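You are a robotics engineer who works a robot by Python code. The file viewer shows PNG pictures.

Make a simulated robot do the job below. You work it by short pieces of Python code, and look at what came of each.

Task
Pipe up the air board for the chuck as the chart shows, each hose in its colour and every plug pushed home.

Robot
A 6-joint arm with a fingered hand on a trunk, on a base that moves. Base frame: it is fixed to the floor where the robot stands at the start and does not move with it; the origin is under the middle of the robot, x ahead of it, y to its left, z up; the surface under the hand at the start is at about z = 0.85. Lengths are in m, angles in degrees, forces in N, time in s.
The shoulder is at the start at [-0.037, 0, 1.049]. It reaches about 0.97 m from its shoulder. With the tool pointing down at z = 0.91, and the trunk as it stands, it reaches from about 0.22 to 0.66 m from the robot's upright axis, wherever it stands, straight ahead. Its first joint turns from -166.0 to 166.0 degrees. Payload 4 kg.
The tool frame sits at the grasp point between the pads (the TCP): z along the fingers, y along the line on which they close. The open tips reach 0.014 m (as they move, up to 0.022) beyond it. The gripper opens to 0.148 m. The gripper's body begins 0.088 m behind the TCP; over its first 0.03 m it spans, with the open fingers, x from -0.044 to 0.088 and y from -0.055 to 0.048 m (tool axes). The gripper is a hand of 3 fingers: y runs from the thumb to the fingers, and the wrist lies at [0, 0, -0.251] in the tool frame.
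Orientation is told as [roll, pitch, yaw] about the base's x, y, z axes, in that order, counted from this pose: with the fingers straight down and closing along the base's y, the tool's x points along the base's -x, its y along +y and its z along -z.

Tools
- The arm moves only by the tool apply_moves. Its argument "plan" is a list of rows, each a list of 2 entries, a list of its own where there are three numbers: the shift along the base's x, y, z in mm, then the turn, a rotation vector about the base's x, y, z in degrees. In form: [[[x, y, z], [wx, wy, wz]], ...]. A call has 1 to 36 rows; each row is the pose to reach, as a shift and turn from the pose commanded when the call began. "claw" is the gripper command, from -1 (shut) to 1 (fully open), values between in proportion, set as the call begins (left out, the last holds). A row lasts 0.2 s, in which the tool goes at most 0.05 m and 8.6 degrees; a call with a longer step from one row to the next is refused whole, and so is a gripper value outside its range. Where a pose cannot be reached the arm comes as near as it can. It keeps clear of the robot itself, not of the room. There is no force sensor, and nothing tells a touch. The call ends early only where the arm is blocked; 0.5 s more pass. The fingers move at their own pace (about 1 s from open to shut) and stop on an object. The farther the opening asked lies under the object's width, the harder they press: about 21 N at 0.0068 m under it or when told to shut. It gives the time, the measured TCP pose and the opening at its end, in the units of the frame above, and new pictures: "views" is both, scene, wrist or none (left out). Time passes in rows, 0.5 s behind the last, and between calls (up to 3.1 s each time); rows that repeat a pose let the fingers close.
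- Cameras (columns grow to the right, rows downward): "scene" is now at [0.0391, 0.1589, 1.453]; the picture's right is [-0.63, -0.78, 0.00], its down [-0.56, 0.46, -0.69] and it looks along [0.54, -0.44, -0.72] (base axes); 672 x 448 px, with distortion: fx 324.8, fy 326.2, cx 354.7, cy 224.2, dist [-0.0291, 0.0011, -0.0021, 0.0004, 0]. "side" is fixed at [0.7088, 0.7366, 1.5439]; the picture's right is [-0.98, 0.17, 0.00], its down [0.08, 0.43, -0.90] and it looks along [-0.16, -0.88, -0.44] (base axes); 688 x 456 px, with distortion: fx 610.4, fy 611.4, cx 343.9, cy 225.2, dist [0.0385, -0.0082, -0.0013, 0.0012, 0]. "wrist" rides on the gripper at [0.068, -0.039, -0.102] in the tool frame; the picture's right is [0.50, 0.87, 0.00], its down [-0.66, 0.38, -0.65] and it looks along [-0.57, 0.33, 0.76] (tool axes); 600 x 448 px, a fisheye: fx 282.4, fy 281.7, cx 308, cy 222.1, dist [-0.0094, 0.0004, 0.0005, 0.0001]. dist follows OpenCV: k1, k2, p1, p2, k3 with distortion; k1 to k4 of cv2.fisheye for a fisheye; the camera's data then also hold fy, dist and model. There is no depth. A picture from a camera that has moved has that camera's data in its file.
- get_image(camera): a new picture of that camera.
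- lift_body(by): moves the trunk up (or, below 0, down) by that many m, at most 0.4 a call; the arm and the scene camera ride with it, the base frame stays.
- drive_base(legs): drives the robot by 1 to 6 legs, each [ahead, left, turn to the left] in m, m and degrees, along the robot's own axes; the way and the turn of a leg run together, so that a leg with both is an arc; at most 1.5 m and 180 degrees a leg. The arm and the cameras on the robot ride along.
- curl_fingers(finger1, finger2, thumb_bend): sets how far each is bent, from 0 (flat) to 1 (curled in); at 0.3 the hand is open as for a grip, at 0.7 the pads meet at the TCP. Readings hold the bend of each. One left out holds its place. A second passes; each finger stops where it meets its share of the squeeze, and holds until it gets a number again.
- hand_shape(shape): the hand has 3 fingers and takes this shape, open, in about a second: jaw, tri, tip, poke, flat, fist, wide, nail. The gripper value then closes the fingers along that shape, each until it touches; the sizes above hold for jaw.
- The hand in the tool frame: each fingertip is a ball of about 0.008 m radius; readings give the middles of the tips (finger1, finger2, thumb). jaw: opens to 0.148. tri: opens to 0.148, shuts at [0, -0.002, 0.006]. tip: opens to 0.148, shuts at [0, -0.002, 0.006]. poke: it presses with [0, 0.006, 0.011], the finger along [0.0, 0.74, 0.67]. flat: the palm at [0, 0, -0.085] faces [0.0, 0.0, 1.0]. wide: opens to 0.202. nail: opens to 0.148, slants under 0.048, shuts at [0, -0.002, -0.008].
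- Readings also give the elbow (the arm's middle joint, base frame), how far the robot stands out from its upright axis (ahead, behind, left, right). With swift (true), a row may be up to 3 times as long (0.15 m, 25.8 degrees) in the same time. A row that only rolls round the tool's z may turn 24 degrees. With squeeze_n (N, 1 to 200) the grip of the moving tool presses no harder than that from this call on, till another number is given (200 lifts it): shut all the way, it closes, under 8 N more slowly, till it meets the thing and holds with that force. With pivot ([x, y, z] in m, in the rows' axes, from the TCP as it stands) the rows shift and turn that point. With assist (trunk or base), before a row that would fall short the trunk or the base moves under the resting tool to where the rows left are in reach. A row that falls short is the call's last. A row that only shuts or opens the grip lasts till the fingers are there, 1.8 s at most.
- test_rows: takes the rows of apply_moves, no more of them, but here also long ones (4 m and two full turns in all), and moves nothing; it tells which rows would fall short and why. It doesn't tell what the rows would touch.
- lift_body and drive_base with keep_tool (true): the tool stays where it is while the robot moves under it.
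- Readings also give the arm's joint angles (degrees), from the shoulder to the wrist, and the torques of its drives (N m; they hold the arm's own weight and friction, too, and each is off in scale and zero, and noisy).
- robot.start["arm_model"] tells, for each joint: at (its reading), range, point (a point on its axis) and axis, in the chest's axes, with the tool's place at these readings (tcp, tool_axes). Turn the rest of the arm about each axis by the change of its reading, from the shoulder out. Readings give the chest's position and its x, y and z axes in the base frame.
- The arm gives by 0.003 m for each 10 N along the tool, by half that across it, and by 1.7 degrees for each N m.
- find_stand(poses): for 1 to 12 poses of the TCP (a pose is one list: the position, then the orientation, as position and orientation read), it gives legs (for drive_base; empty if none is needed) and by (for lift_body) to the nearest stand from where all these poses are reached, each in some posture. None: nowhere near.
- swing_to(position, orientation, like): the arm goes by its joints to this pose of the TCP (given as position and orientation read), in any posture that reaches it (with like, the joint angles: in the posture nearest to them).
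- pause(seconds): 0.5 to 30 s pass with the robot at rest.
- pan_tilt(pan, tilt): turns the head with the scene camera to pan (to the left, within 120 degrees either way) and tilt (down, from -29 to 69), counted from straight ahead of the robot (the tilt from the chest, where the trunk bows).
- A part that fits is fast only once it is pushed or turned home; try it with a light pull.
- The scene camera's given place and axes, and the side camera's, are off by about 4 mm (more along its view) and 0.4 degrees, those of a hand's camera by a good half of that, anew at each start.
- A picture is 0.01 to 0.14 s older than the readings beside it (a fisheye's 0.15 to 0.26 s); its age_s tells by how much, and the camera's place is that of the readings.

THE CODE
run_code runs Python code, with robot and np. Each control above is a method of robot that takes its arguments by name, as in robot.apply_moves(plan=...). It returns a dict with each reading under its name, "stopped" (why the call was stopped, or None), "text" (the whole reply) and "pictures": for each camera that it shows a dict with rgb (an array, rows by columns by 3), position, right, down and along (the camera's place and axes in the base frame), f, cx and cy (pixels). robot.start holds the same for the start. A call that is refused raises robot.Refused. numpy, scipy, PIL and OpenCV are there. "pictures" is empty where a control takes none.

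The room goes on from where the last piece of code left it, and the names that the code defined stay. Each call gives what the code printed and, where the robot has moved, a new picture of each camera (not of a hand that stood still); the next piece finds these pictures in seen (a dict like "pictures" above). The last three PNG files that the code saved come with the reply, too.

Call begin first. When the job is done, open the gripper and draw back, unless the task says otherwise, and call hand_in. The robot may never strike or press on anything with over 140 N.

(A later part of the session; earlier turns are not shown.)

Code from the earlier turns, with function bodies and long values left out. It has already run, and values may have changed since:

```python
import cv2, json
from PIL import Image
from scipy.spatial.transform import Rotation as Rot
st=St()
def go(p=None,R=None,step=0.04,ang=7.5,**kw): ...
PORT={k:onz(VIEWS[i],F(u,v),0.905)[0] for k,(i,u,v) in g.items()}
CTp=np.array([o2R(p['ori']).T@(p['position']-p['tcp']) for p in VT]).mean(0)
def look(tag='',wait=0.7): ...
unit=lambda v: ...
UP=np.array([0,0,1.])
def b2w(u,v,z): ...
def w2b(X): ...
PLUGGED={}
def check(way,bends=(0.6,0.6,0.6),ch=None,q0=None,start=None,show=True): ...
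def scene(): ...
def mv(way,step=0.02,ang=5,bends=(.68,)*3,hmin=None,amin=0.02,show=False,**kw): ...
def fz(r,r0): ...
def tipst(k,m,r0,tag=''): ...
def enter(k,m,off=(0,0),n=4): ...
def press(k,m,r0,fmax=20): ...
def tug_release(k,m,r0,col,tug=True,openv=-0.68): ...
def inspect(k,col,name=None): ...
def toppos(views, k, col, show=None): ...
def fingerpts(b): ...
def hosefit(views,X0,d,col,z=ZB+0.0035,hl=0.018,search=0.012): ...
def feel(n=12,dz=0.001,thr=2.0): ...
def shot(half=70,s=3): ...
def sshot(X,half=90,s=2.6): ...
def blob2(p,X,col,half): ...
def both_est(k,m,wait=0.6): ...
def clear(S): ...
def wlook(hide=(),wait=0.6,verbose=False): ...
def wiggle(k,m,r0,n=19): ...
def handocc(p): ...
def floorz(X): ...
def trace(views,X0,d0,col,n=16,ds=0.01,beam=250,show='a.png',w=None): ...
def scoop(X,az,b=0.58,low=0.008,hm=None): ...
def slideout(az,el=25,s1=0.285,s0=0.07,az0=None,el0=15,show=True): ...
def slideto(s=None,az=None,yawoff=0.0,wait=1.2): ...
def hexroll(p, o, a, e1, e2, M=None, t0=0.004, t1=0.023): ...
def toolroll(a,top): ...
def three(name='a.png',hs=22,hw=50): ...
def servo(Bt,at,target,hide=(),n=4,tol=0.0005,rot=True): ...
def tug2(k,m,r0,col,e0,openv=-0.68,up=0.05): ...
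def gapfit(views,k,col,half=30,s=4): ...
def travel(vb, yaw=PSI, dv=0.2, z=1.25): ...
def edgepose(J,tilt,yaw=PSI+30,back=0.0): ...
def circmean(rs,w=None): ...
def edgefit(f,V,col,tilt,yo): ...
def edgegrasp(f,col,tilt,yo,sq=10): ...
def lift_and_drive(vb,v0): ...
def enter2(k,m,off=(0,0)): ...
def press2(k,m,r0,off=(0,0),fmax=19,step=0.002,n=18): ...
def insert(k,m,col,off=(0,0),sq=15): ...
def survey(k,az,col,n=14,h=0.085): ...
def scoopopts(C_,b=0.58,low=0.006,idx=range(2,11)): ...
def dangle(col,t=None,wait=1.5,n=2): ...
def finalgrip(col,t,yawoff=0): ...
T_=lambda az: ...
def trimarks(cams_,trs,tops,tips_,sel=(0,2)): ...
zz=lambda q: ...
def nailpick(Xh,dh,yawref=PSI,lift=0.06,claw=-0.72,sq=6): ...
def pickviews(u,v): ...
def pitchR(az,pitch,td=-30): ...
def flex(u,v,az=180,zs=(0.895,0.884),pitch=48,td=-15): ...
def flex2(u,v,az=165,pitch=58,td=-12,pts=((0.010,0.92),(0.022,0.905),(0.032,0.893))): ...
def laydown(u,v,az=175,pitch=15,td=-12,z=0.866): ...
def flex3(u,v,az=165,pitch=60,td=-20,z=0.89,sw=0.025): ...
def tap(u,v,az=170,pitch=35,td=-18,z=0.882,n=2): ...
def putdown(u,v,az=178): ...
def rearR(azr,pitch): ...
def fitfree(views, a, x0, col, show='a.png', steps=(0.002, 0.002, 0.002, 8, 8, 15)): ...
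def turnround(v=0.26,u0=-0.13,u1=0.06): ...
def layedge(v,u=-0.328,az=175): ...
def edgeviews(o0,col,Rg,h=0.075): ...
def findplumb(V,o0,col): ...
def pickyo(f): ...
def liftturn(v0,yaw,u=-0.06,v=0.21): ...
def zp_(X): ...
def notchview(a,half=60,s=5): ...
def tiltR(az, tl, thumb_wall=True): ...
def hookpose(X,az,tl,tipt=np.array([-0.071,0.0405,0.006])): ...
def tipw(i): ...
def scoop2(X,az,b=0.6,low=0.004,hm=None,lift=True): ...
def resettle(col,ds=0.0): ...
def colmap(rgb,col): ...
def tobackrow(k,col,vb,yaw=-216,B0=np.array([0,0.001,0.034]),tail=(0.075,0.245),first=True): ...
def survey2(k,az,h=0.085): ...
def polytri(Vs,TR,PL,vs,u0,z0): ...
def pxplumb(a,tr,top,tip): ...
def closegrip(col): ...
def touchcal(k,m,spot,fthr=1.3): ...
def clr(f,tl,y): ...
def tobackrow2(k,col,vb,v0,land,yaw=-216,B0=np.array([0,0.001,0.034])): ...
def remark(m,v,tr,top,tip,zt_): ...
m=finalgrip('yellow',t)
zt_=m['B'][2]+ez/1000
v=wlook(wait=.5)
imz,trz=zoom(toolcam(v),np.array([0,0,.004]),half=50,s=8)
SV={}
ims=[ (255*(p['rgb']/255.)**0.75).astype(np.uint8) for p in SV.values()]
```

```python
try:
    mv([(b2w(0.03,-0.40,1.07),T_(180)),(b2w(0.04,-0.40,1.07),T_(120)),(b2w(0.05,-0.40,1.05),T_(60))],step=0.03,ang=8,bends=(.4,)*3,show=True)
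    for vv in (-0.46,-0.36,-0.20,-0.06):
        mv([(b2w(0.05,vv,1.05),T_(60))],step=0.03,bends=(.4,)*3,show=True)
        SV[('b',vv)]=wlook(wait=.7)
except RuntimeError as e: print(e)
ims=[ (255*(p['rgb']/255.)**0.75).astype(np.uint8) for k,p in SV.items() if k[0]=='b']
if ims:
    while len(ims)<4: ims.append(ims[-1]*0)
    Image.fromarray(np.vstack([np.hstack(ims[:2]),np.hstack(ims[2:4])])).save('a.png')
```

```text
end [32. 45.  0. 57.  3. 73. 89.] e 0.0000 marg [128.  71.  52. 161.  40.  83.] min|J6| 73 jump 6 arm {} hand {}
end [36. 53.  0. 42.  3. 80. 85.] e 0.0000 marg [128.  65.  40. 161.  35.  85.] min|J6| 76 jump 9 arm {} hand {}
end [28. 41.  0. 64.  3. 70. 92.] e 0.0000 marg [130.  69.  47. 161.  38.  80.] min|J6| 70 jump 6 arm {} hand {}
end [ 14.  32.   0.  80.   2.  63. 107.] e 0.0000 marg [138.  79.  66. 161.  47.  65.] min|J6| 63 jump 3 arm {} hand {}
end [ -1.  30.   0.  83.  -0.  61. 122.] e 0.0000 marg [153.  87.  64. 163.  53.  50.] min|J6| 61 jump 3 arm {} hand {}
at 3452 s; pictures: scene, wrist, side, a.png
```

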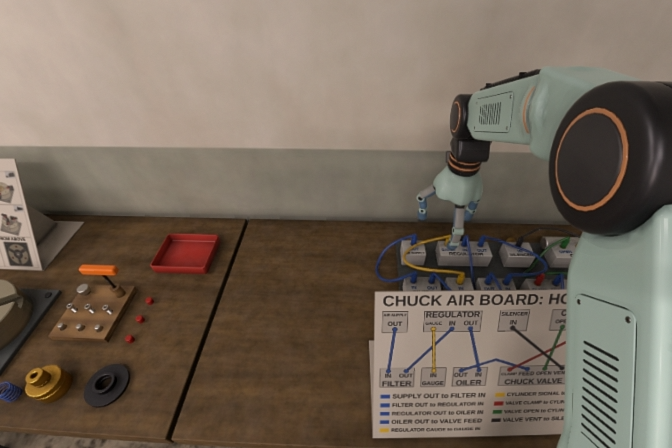

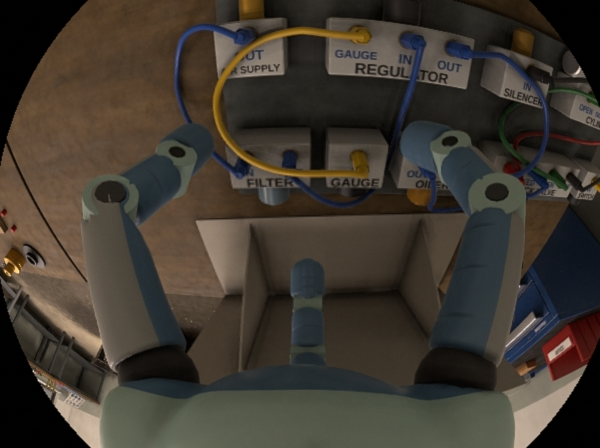

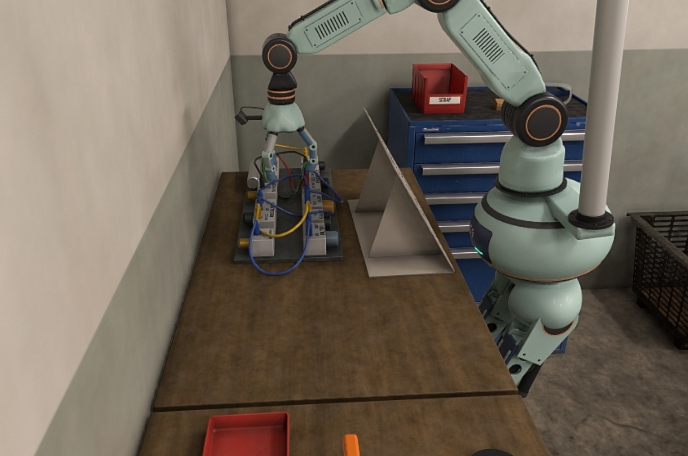

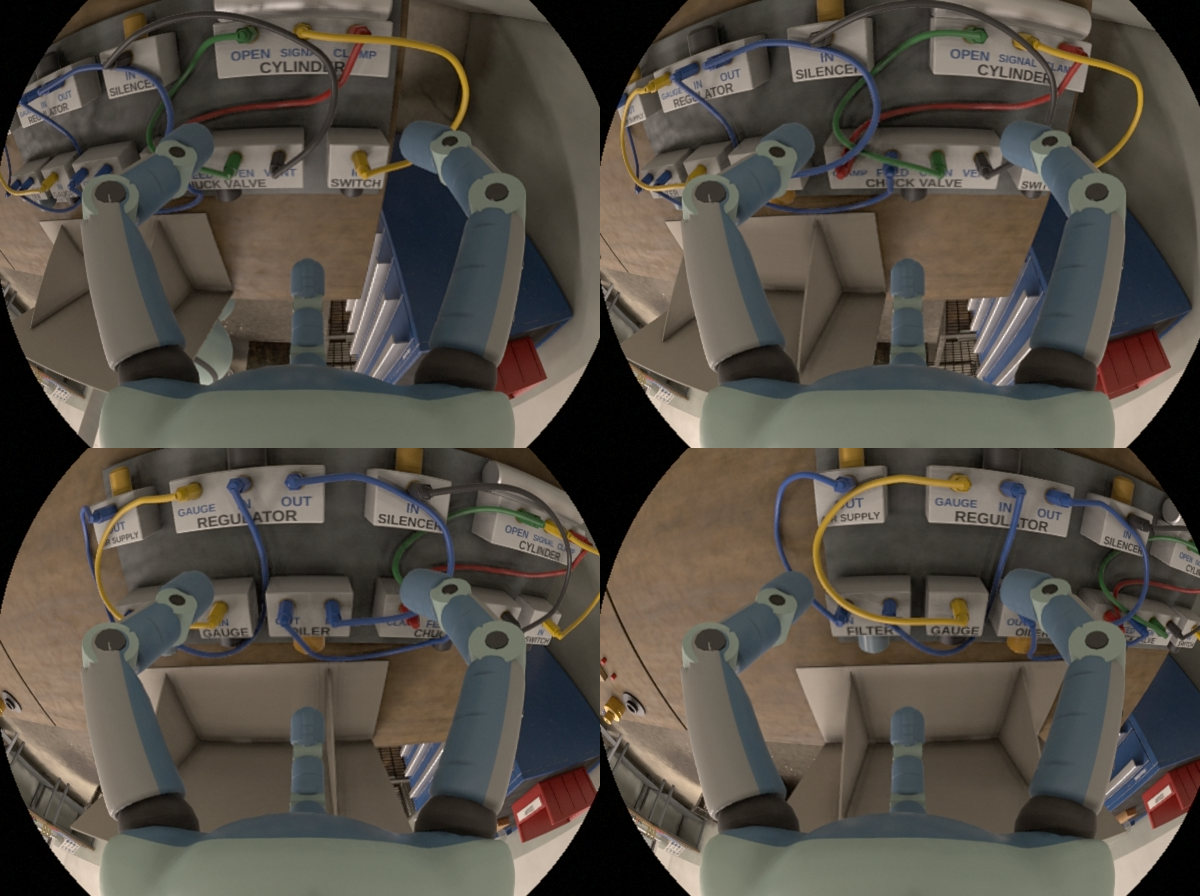

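```python
use={'SUP':[('f',-0.03)],'RG':[('f',-0.17),('f',-0.03)],'RI':[('f',-0.17)],'RO':[('f',-0.17)],'SIL':[('f',-0.31)],'CO':[('f',-0.45),('f',-0.31)],'CS':[('f',-0.45)],'CC':[('f',-0.45)],
'FI':[('b',-0.06)],'FO':[('b',-0.06)],'GI':[('b',-0.06),('b',-0.20)],'OO':[('b',-0.20)],'OI':[('b',-0.20)],'VC':[('b',-0.36),('f',-0.45)],'VF':[('b',-0.36)],'VO':[('b',-0.36),('b',-0.46)],'VV':[('b',-0.36),('b',-0.46)],'SW':[('b',-0.46)]}
tiles=[]
for k,vs in use.items():
    im=gapfit([SV[x] for x in vs],k,PLUGGED[k],half=20,s=5)[:, :200].copy()
    cv2.putText(im,k,(4,18),cv2.FONT_HERSHEY_SIMPLEX,0.6,(255,255,255),2); tiles.append(im)
print(tiles[0].shape)
Image.fromarray(np.vstack([np.hstack(tiles[i*6:(i+1)*6]) for i in range(3)])).save('a.png')
```

```text
SUP gap 1.8
RG gap 0.0
RI gap 0.0
RO gap 1.0
SIL gap 3.8
CO gap 2.8
CS gap 1.5
CC gap -3.0
FI gap 3.2
FO gap -3.0
GI gap 1.5
OO gap 3.5
OI gap 3.0
VC gap 1.0
VF gap 2.2
VO gap 1.0
VV gap 0.8
SW gap 0.2
(400, 200, 3)
at 3452 s; pictures: a.png
```

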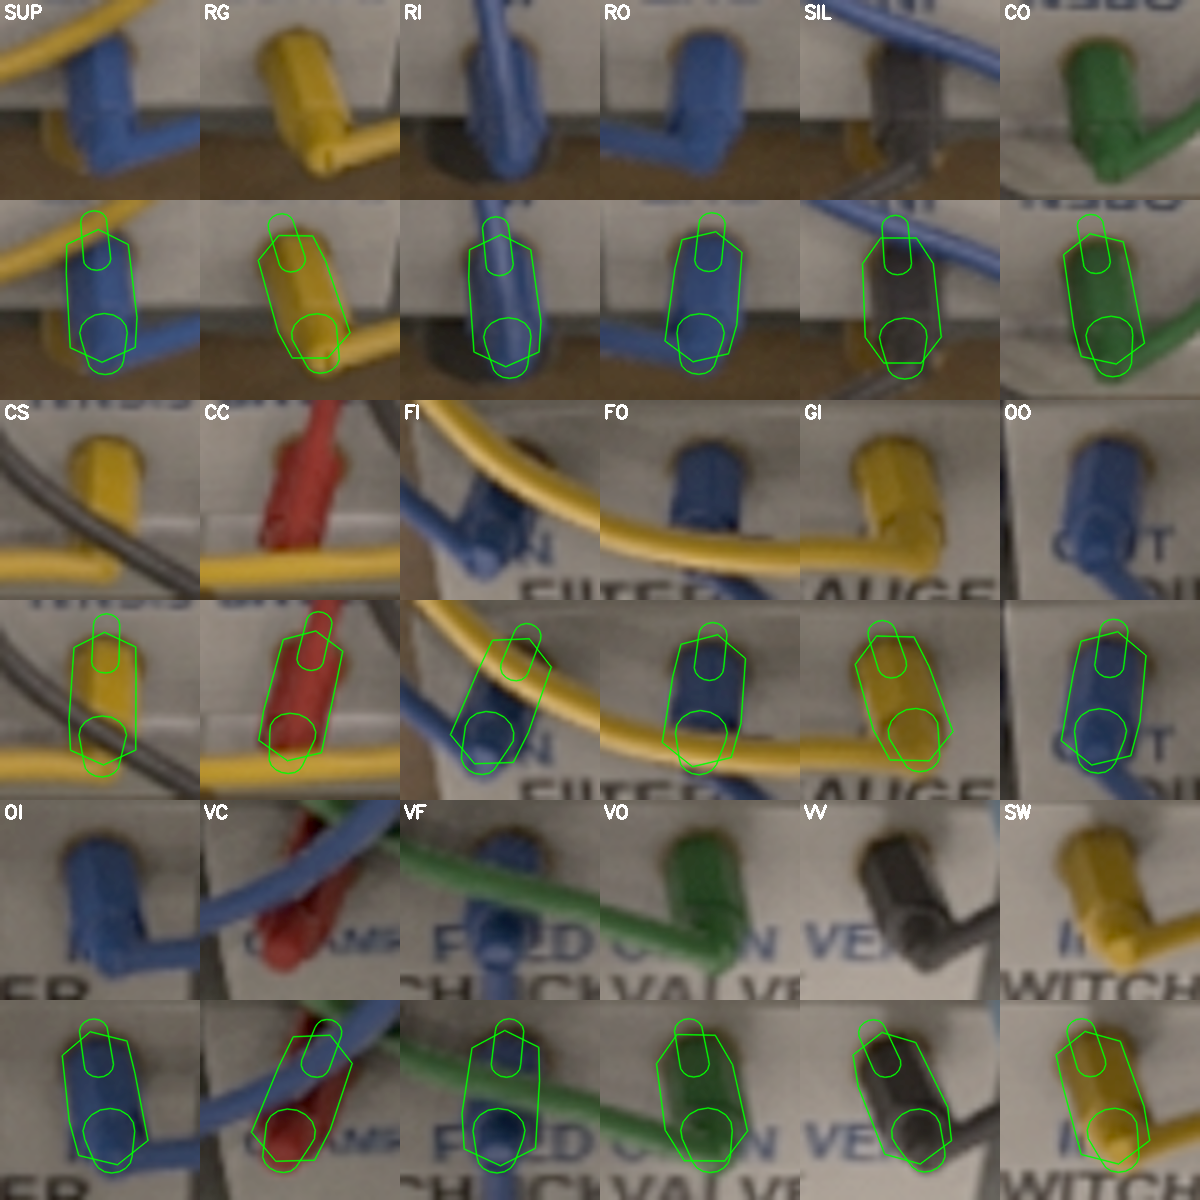

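```python
def Rt(az,tilt):
    R_=T_(az); cam=unit((R_@CTp)*[1,1,0]); ax=np.cross(UP,cam)
    return Rot.from_rotvec(ax*np.radians(tilt)).as_matrix()@R_
R_=Rt(60,22); print('camera',np.round(w2b(b2w(0.06,-0.2,1.015)+R_@CTp),3))
for vv in (-0.03,-0.11,-0.20,-0.33,-0.42): check([(b2w(0.06,-0.06,1.05),R_),(b2w(0.06,vv,1.015),R_)],bends=(.4,)*3)
```

```text
camera [ 0.171 -0.201  1.081]
end [ -3.  52.   0.  51.   2.  93. 124.] e 0.0000 marg [161.  66.  47. 162.  18.  48.] min|J6| 70 jump 10 arm {'wall': 48} hand {}
end [  4.  52.   0.  52.  -0.  93. 117.] e 0.0000 marg [160.  66.  47. 163.  18.  50.] min|J6| 70 jump 10 arm {'wall': 48} hand {}
end [ 12.  54.   0.  47.  -2.  95. 110.] e 0.0000 marg [152.  64.  45. 162.  18.  50.] min|J6| 70 jump 10 arm {'wall': 48} hand {}
end [ 22.  78.   0.  -3.  -6. 119.  97.] e 0.0009 marg [142.  40.  -5. 158.  -4.  50.] min|J6| 70 jump 31 arm {'chart': 1, 'wall': 48} hand {}
end [ 29.  65.   0.  26.  -7. 103.  92.] e 0.0365 marg [135.  53.  23. 157.   9.  50.] min|J6| 70 jump 10 arm {'chart': -3, 'wall': 48} hand {}
at 3452 s; pictures: none, as the robot has not moved
```

```python
R_=Rt(60,22)
mv([(b2w(0.06,-0.06,1.05),R_)],step=0.02,bends=(.4,)*3)
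for vv in (-0.02,-0.11,-0.19):
    mv([(b2w(0.06,vv,1.02),R_)],step=0.025,bends=(.4,)*3); SV[('tb',vv)]=wlook(wait=.8)
tiles=[]
for k,vs in {'FI':[-0.02],'FO':[-0.02],'GI':[-0.11],'OO':[-0.19],'OI':[-0.19],'VC':[-0.19]}.items():
    im=gapfit([SV[('tb',x)] for x in vs],k,PLUGGED[k],half=25,s=4)[:, :200].copy()
    cv2.putText(im,k,(4,18),cv2.FONT_HERSHEY_SIMPLEX,0.6,(255,255,255),2); tiles.append(im)
Image.fromarray(np.hstack(tiles)).save('a.png')
```

```text
FI gap 2.5
FO gap -2.0
GI gap 1.8
OO gap 1.2
OI gap 1.5
VC gap 5.5
at 3459 s; pictures: scene, wrist, side, a.png
```

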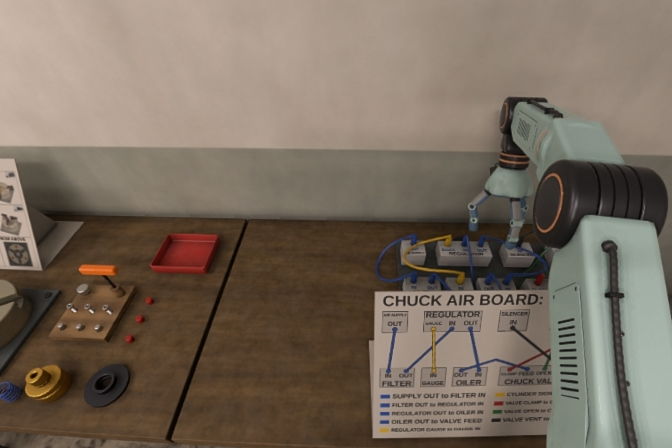

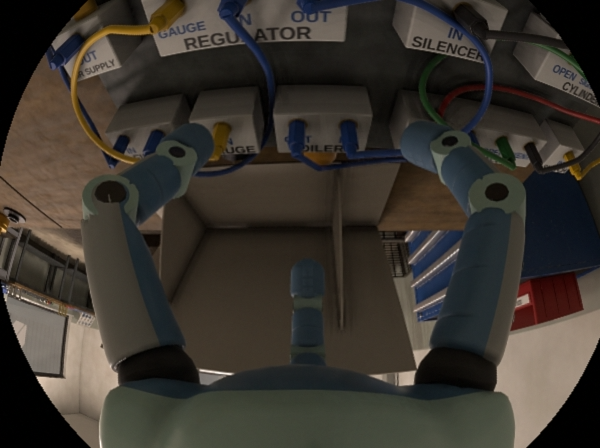

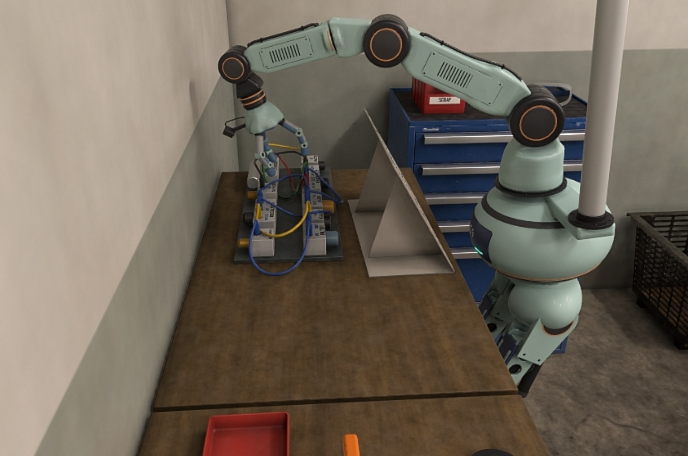

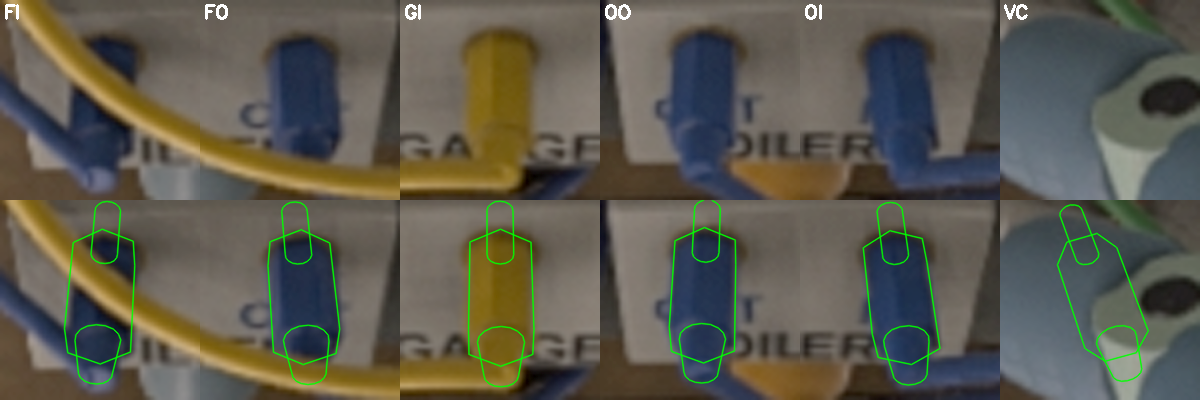

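```python
def shot(key,p,R):
    mv([(p,R)],step=0.025,ang=7,bends=(.4,)*3); SV[key]=wlook(wait=.8)
mv([(b2w(0.04,-0.19,1.06),Rt(90,10))],step=0.025,ang=7,bends=(.4,)*3)
shot('v1',b2w(0.05,-0.27,1.03),Rt(105,12))
mv([(b2w(0.04,-0.27,1.06),Rt(160,8)),(b2w(0.04,-0.28,1.05),Rt(225,15))],step=0.025,ang=7,bends=(.4,)*3)
shot('s1',b2w(0.06,-0.27,1.02),Rt(240,22))
shot('s2',b2w(0.06,-0.44,1.02),Rt(240,22))
tiles=[]
for k,x in [('VC','v1'),('VF','v1'),('SIL','s1'),('CO','s2'),('CS','s2'),('CC','s2')]:
    im=gapfit([SV[x]],k,PLUGGED[k],half=25,s=4)[:, :200].copy()
    cv2.putText(im,k,(4,18),cv2.FONT_HERSHEY_SIMPLEX,0.6,(255,255,255),2); tiles.append(im)
Image.fromarray(np.hstack(tiles)).save('a.png')
Image.fromarray(np.hstack([(255*(SV[x]['rgb']/255.)**0.75).astype(np.uint8) for x in ('v1','s1')])).save('b.png')
```

```text
VC gap -0.5
VF gap 7.8
SIL gap 2.5
CO gap 1.2
CS gap 0.0
CC gap -3.0
at 3471 s; pictures: scene, wrist, side, a.png, b.png
```

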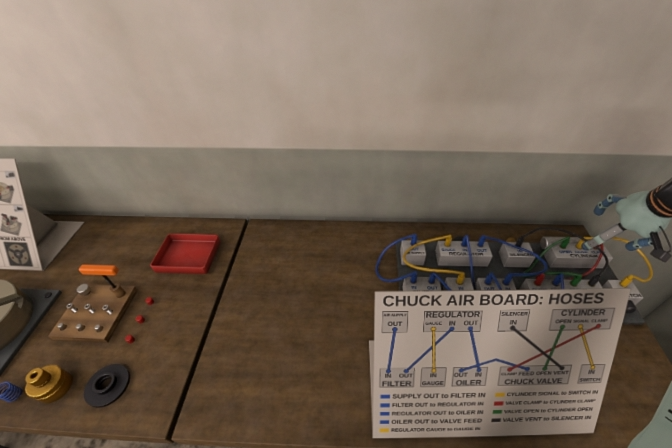

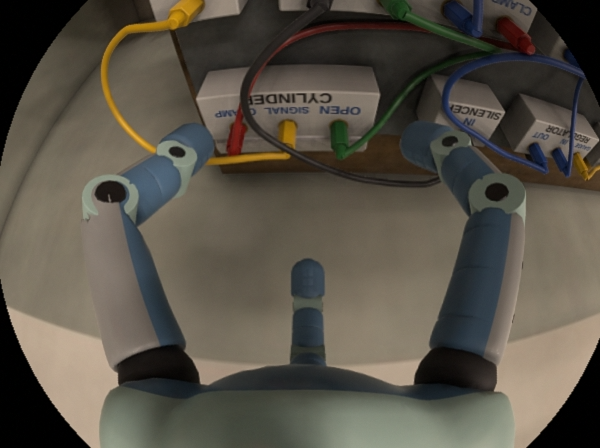

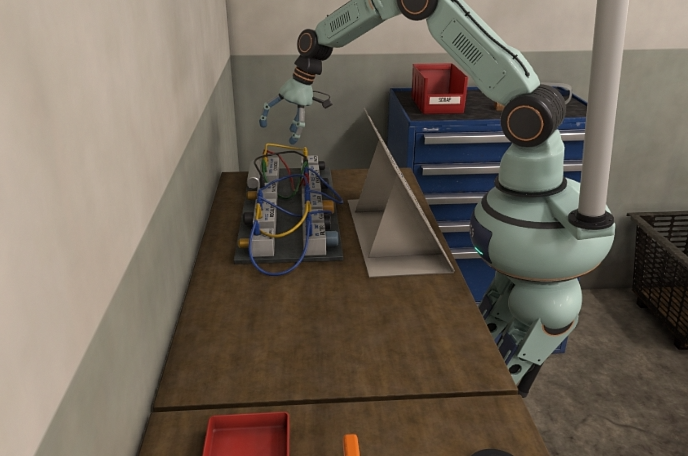

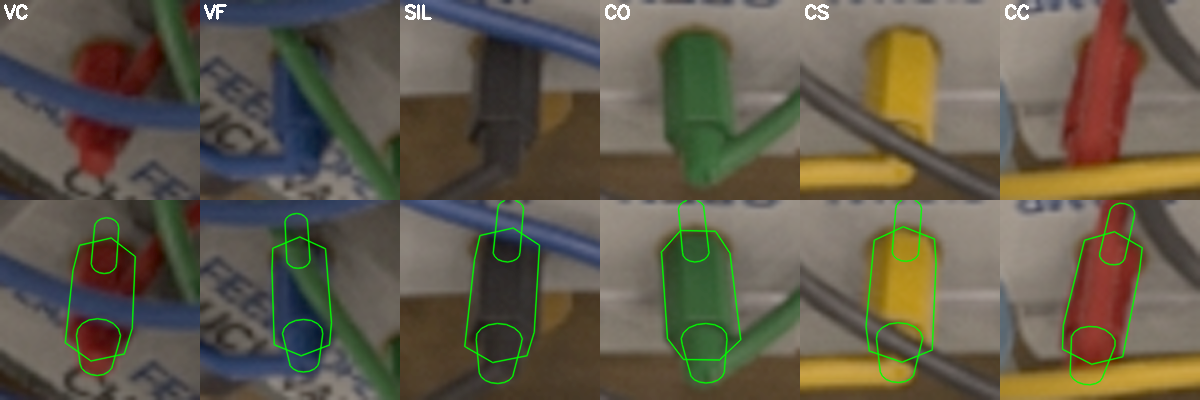

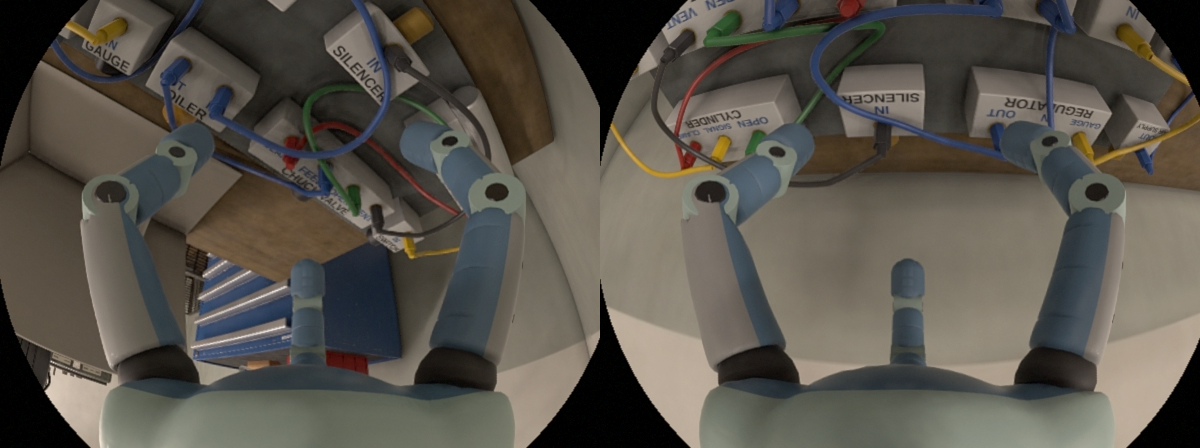

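```python
tiles=[]
for k,x in [('VF','s2'),('VF',('f',-0.45)),('VF',('f',-0.17)),('VC','s2'),('VO','s2'),('SIL',('b',-0.20))]:
    im=gapfit([SV[x]],k,PLUGGED[k],half=25,s=4)[:, :200].copy()
    cv2.putText(im,k,(4,18),cv2.FONT_HERSHEY_SIMPLEX,0.6,(255,255,255),2); tiles.append(im)
Image.fromarray(np.hstack(tiles)).save('a.png')
```

```text
VF gap 2.2
VF gap 5.0
VF gap 1.0
VC gap 0.5
VO gap 2.2
SIL gap 6.8
at 3471 s; pictures: a.png
```

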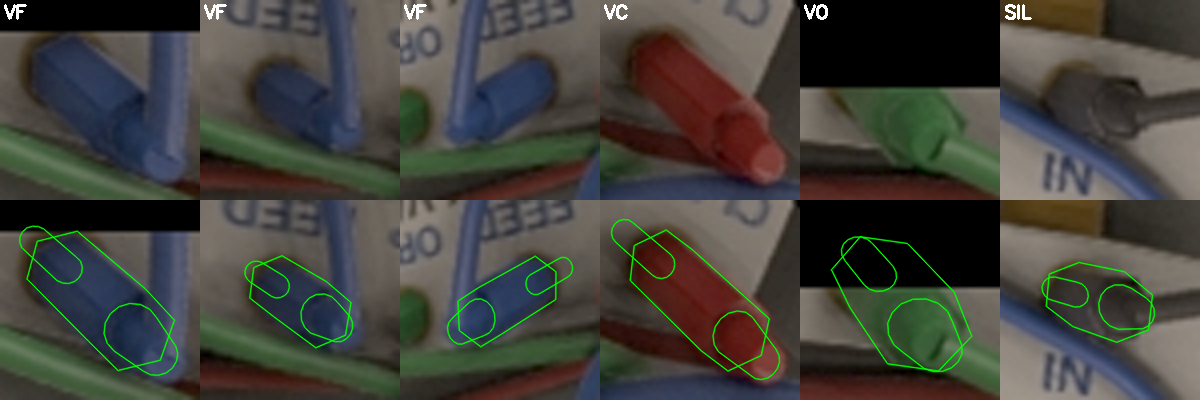

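```python
mv([(b2w(0.06,-0.33,1.06),Rt(210,10)),(b2w(0.09,-0.24,1.05),Rt(150,15))],step=0.025,ang=7,bends=(.4,)*3,show=True)
shot('s3',b2w(0.125,-0.235,1.015),Rt(145,22))
im=gapfit([SV['s3']],'SIL','black',half=25,s=8); Image.fromarray(np.hstack([im[:400],im[400:]])).save('a.png')
```

```text
end [ 11.  38.   0.  70. -15.  65.  28.] e 0.0000 marg [128.  80.  67. 145.  50.  71.] min|J6| 43 jump 10 arm {} hand {}
SIL gap 2.5
at 3476 s; pictures: scene, wrist, side, a.png
```

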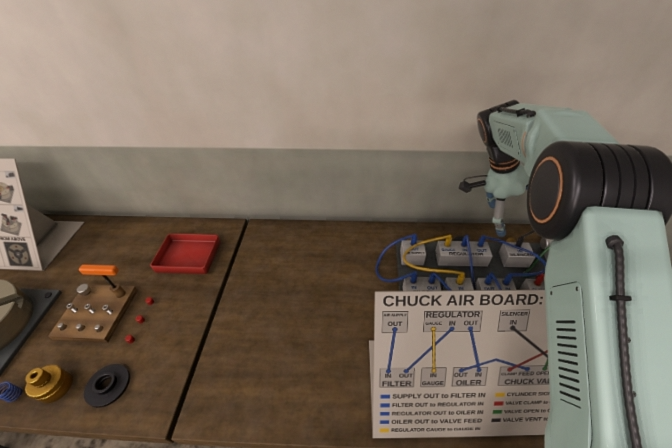

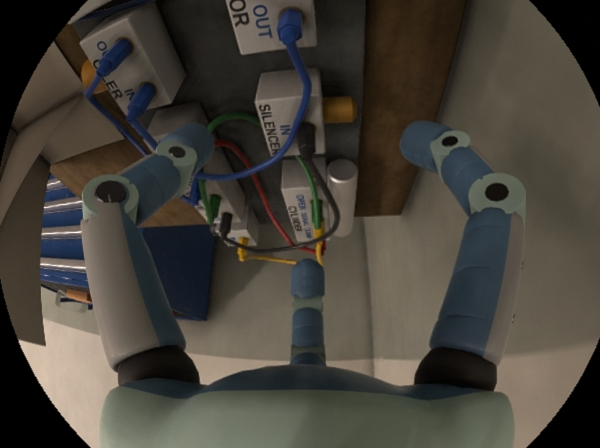

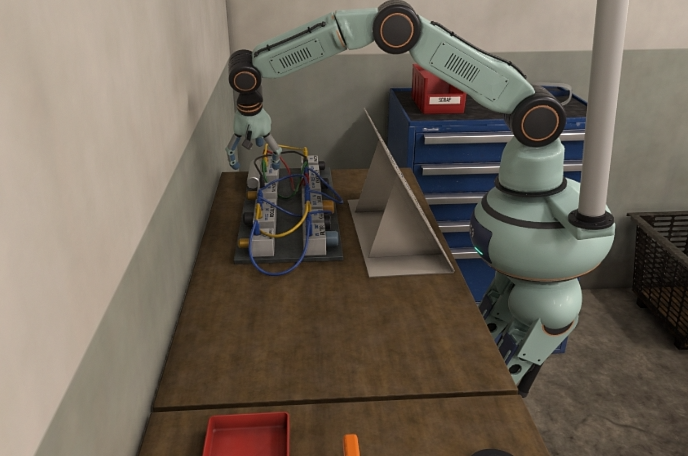

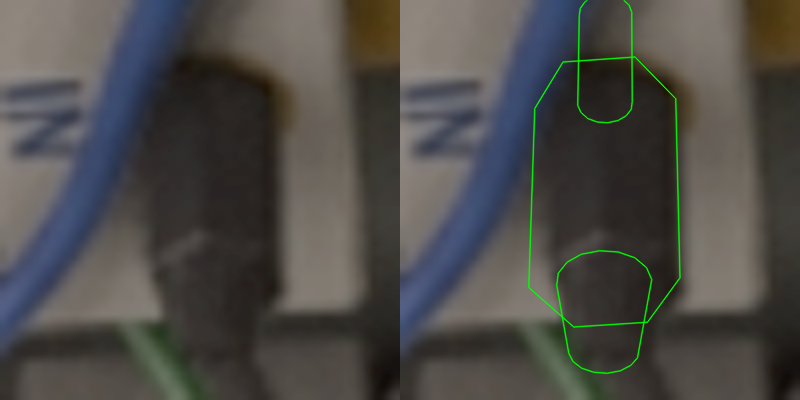

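```python
mv([(b2w(0.08,-0.22,1.08),Rt(145,8)),(b2w(0.02,-0.12,1.18),T_(150)),(b2w(-0.04,0.20,1.22),T_(150))],step=0.03,ang=7,bends=(.4,)*3,show=True)
go(claw=1,quiet=True); robot.pause(seconds=3)
r=robot.pan_tilt(pan=-32,tilt=42); s_=scene()
im=cv2.resize(s_['rgb'][100:400,170:570],None,fx=3,fy=3,interpolation=cv2.INTER_CUBIC); Image.fromarray(im).save('a.png'); print(r['opening'],np.round(w2b(np.array(r['position'])),3))
```

```text
end [-31.  23.   0.  67.  -3.  85.  62.] e 0.0000 marg [133.  75.  61. 146.  30. 110.] min|J6| 69 jump 5 arm {} hand {}
0.1475 [-0.039  0.199  1.222]
at 3485 s; pictures: scene, wrist, side, a.png
```

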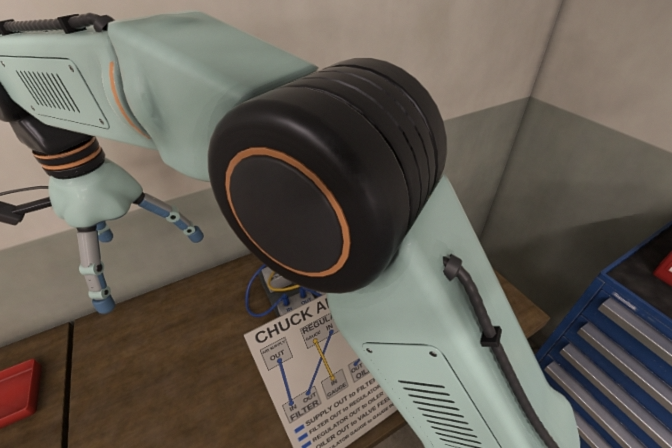

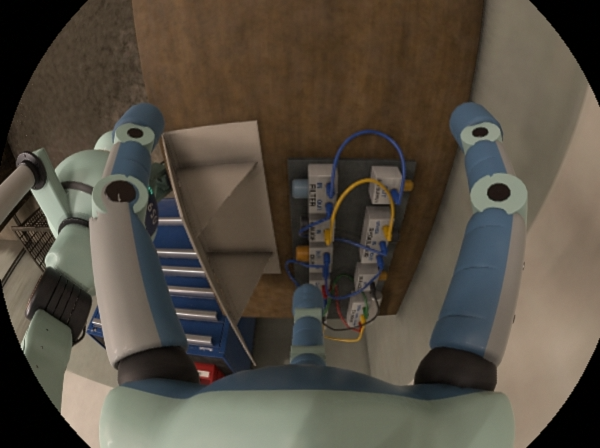

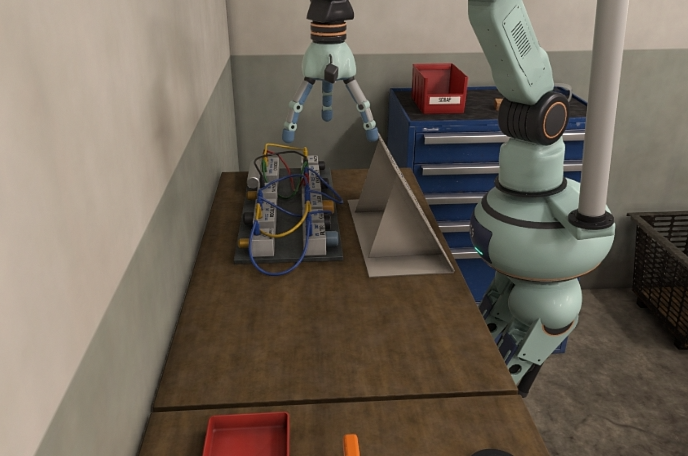

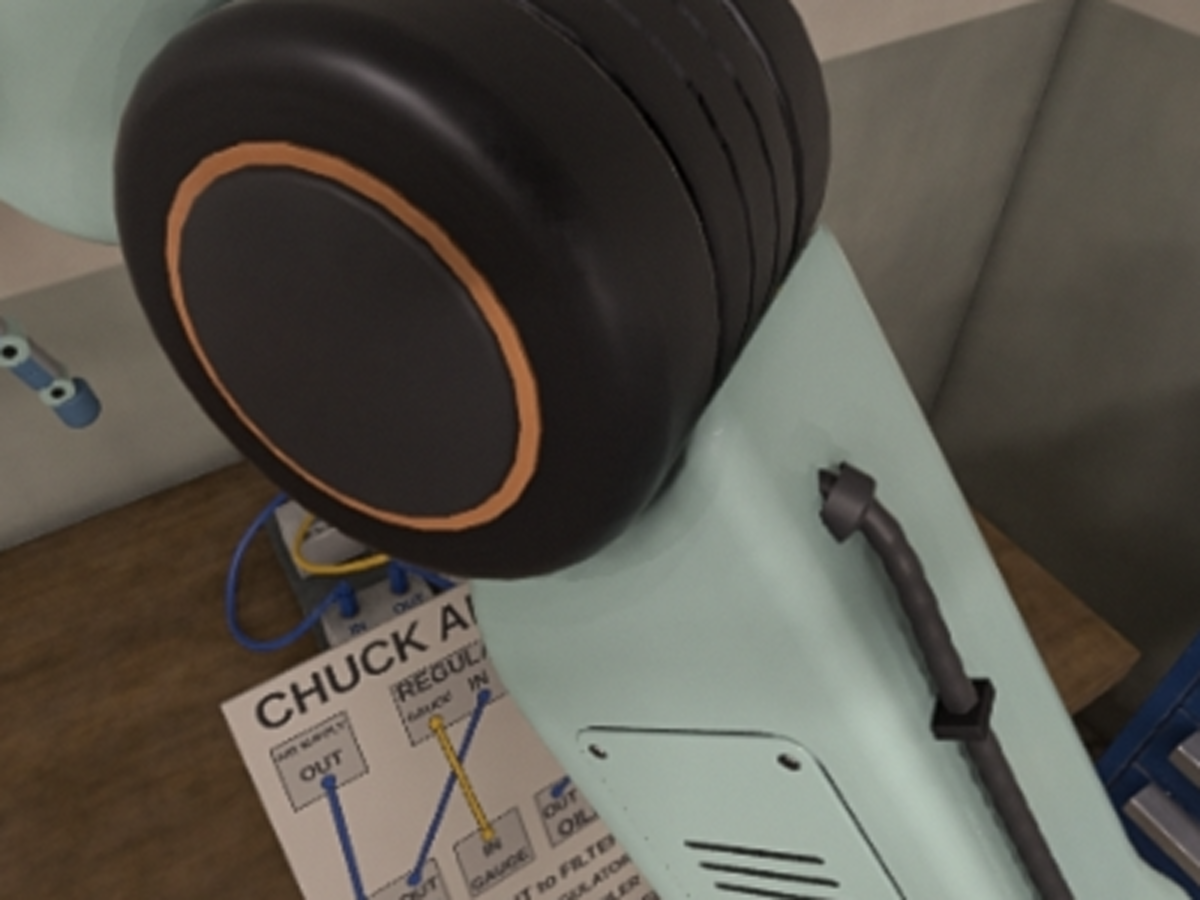

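Request:
hand_in()

```text
Handed in.
```

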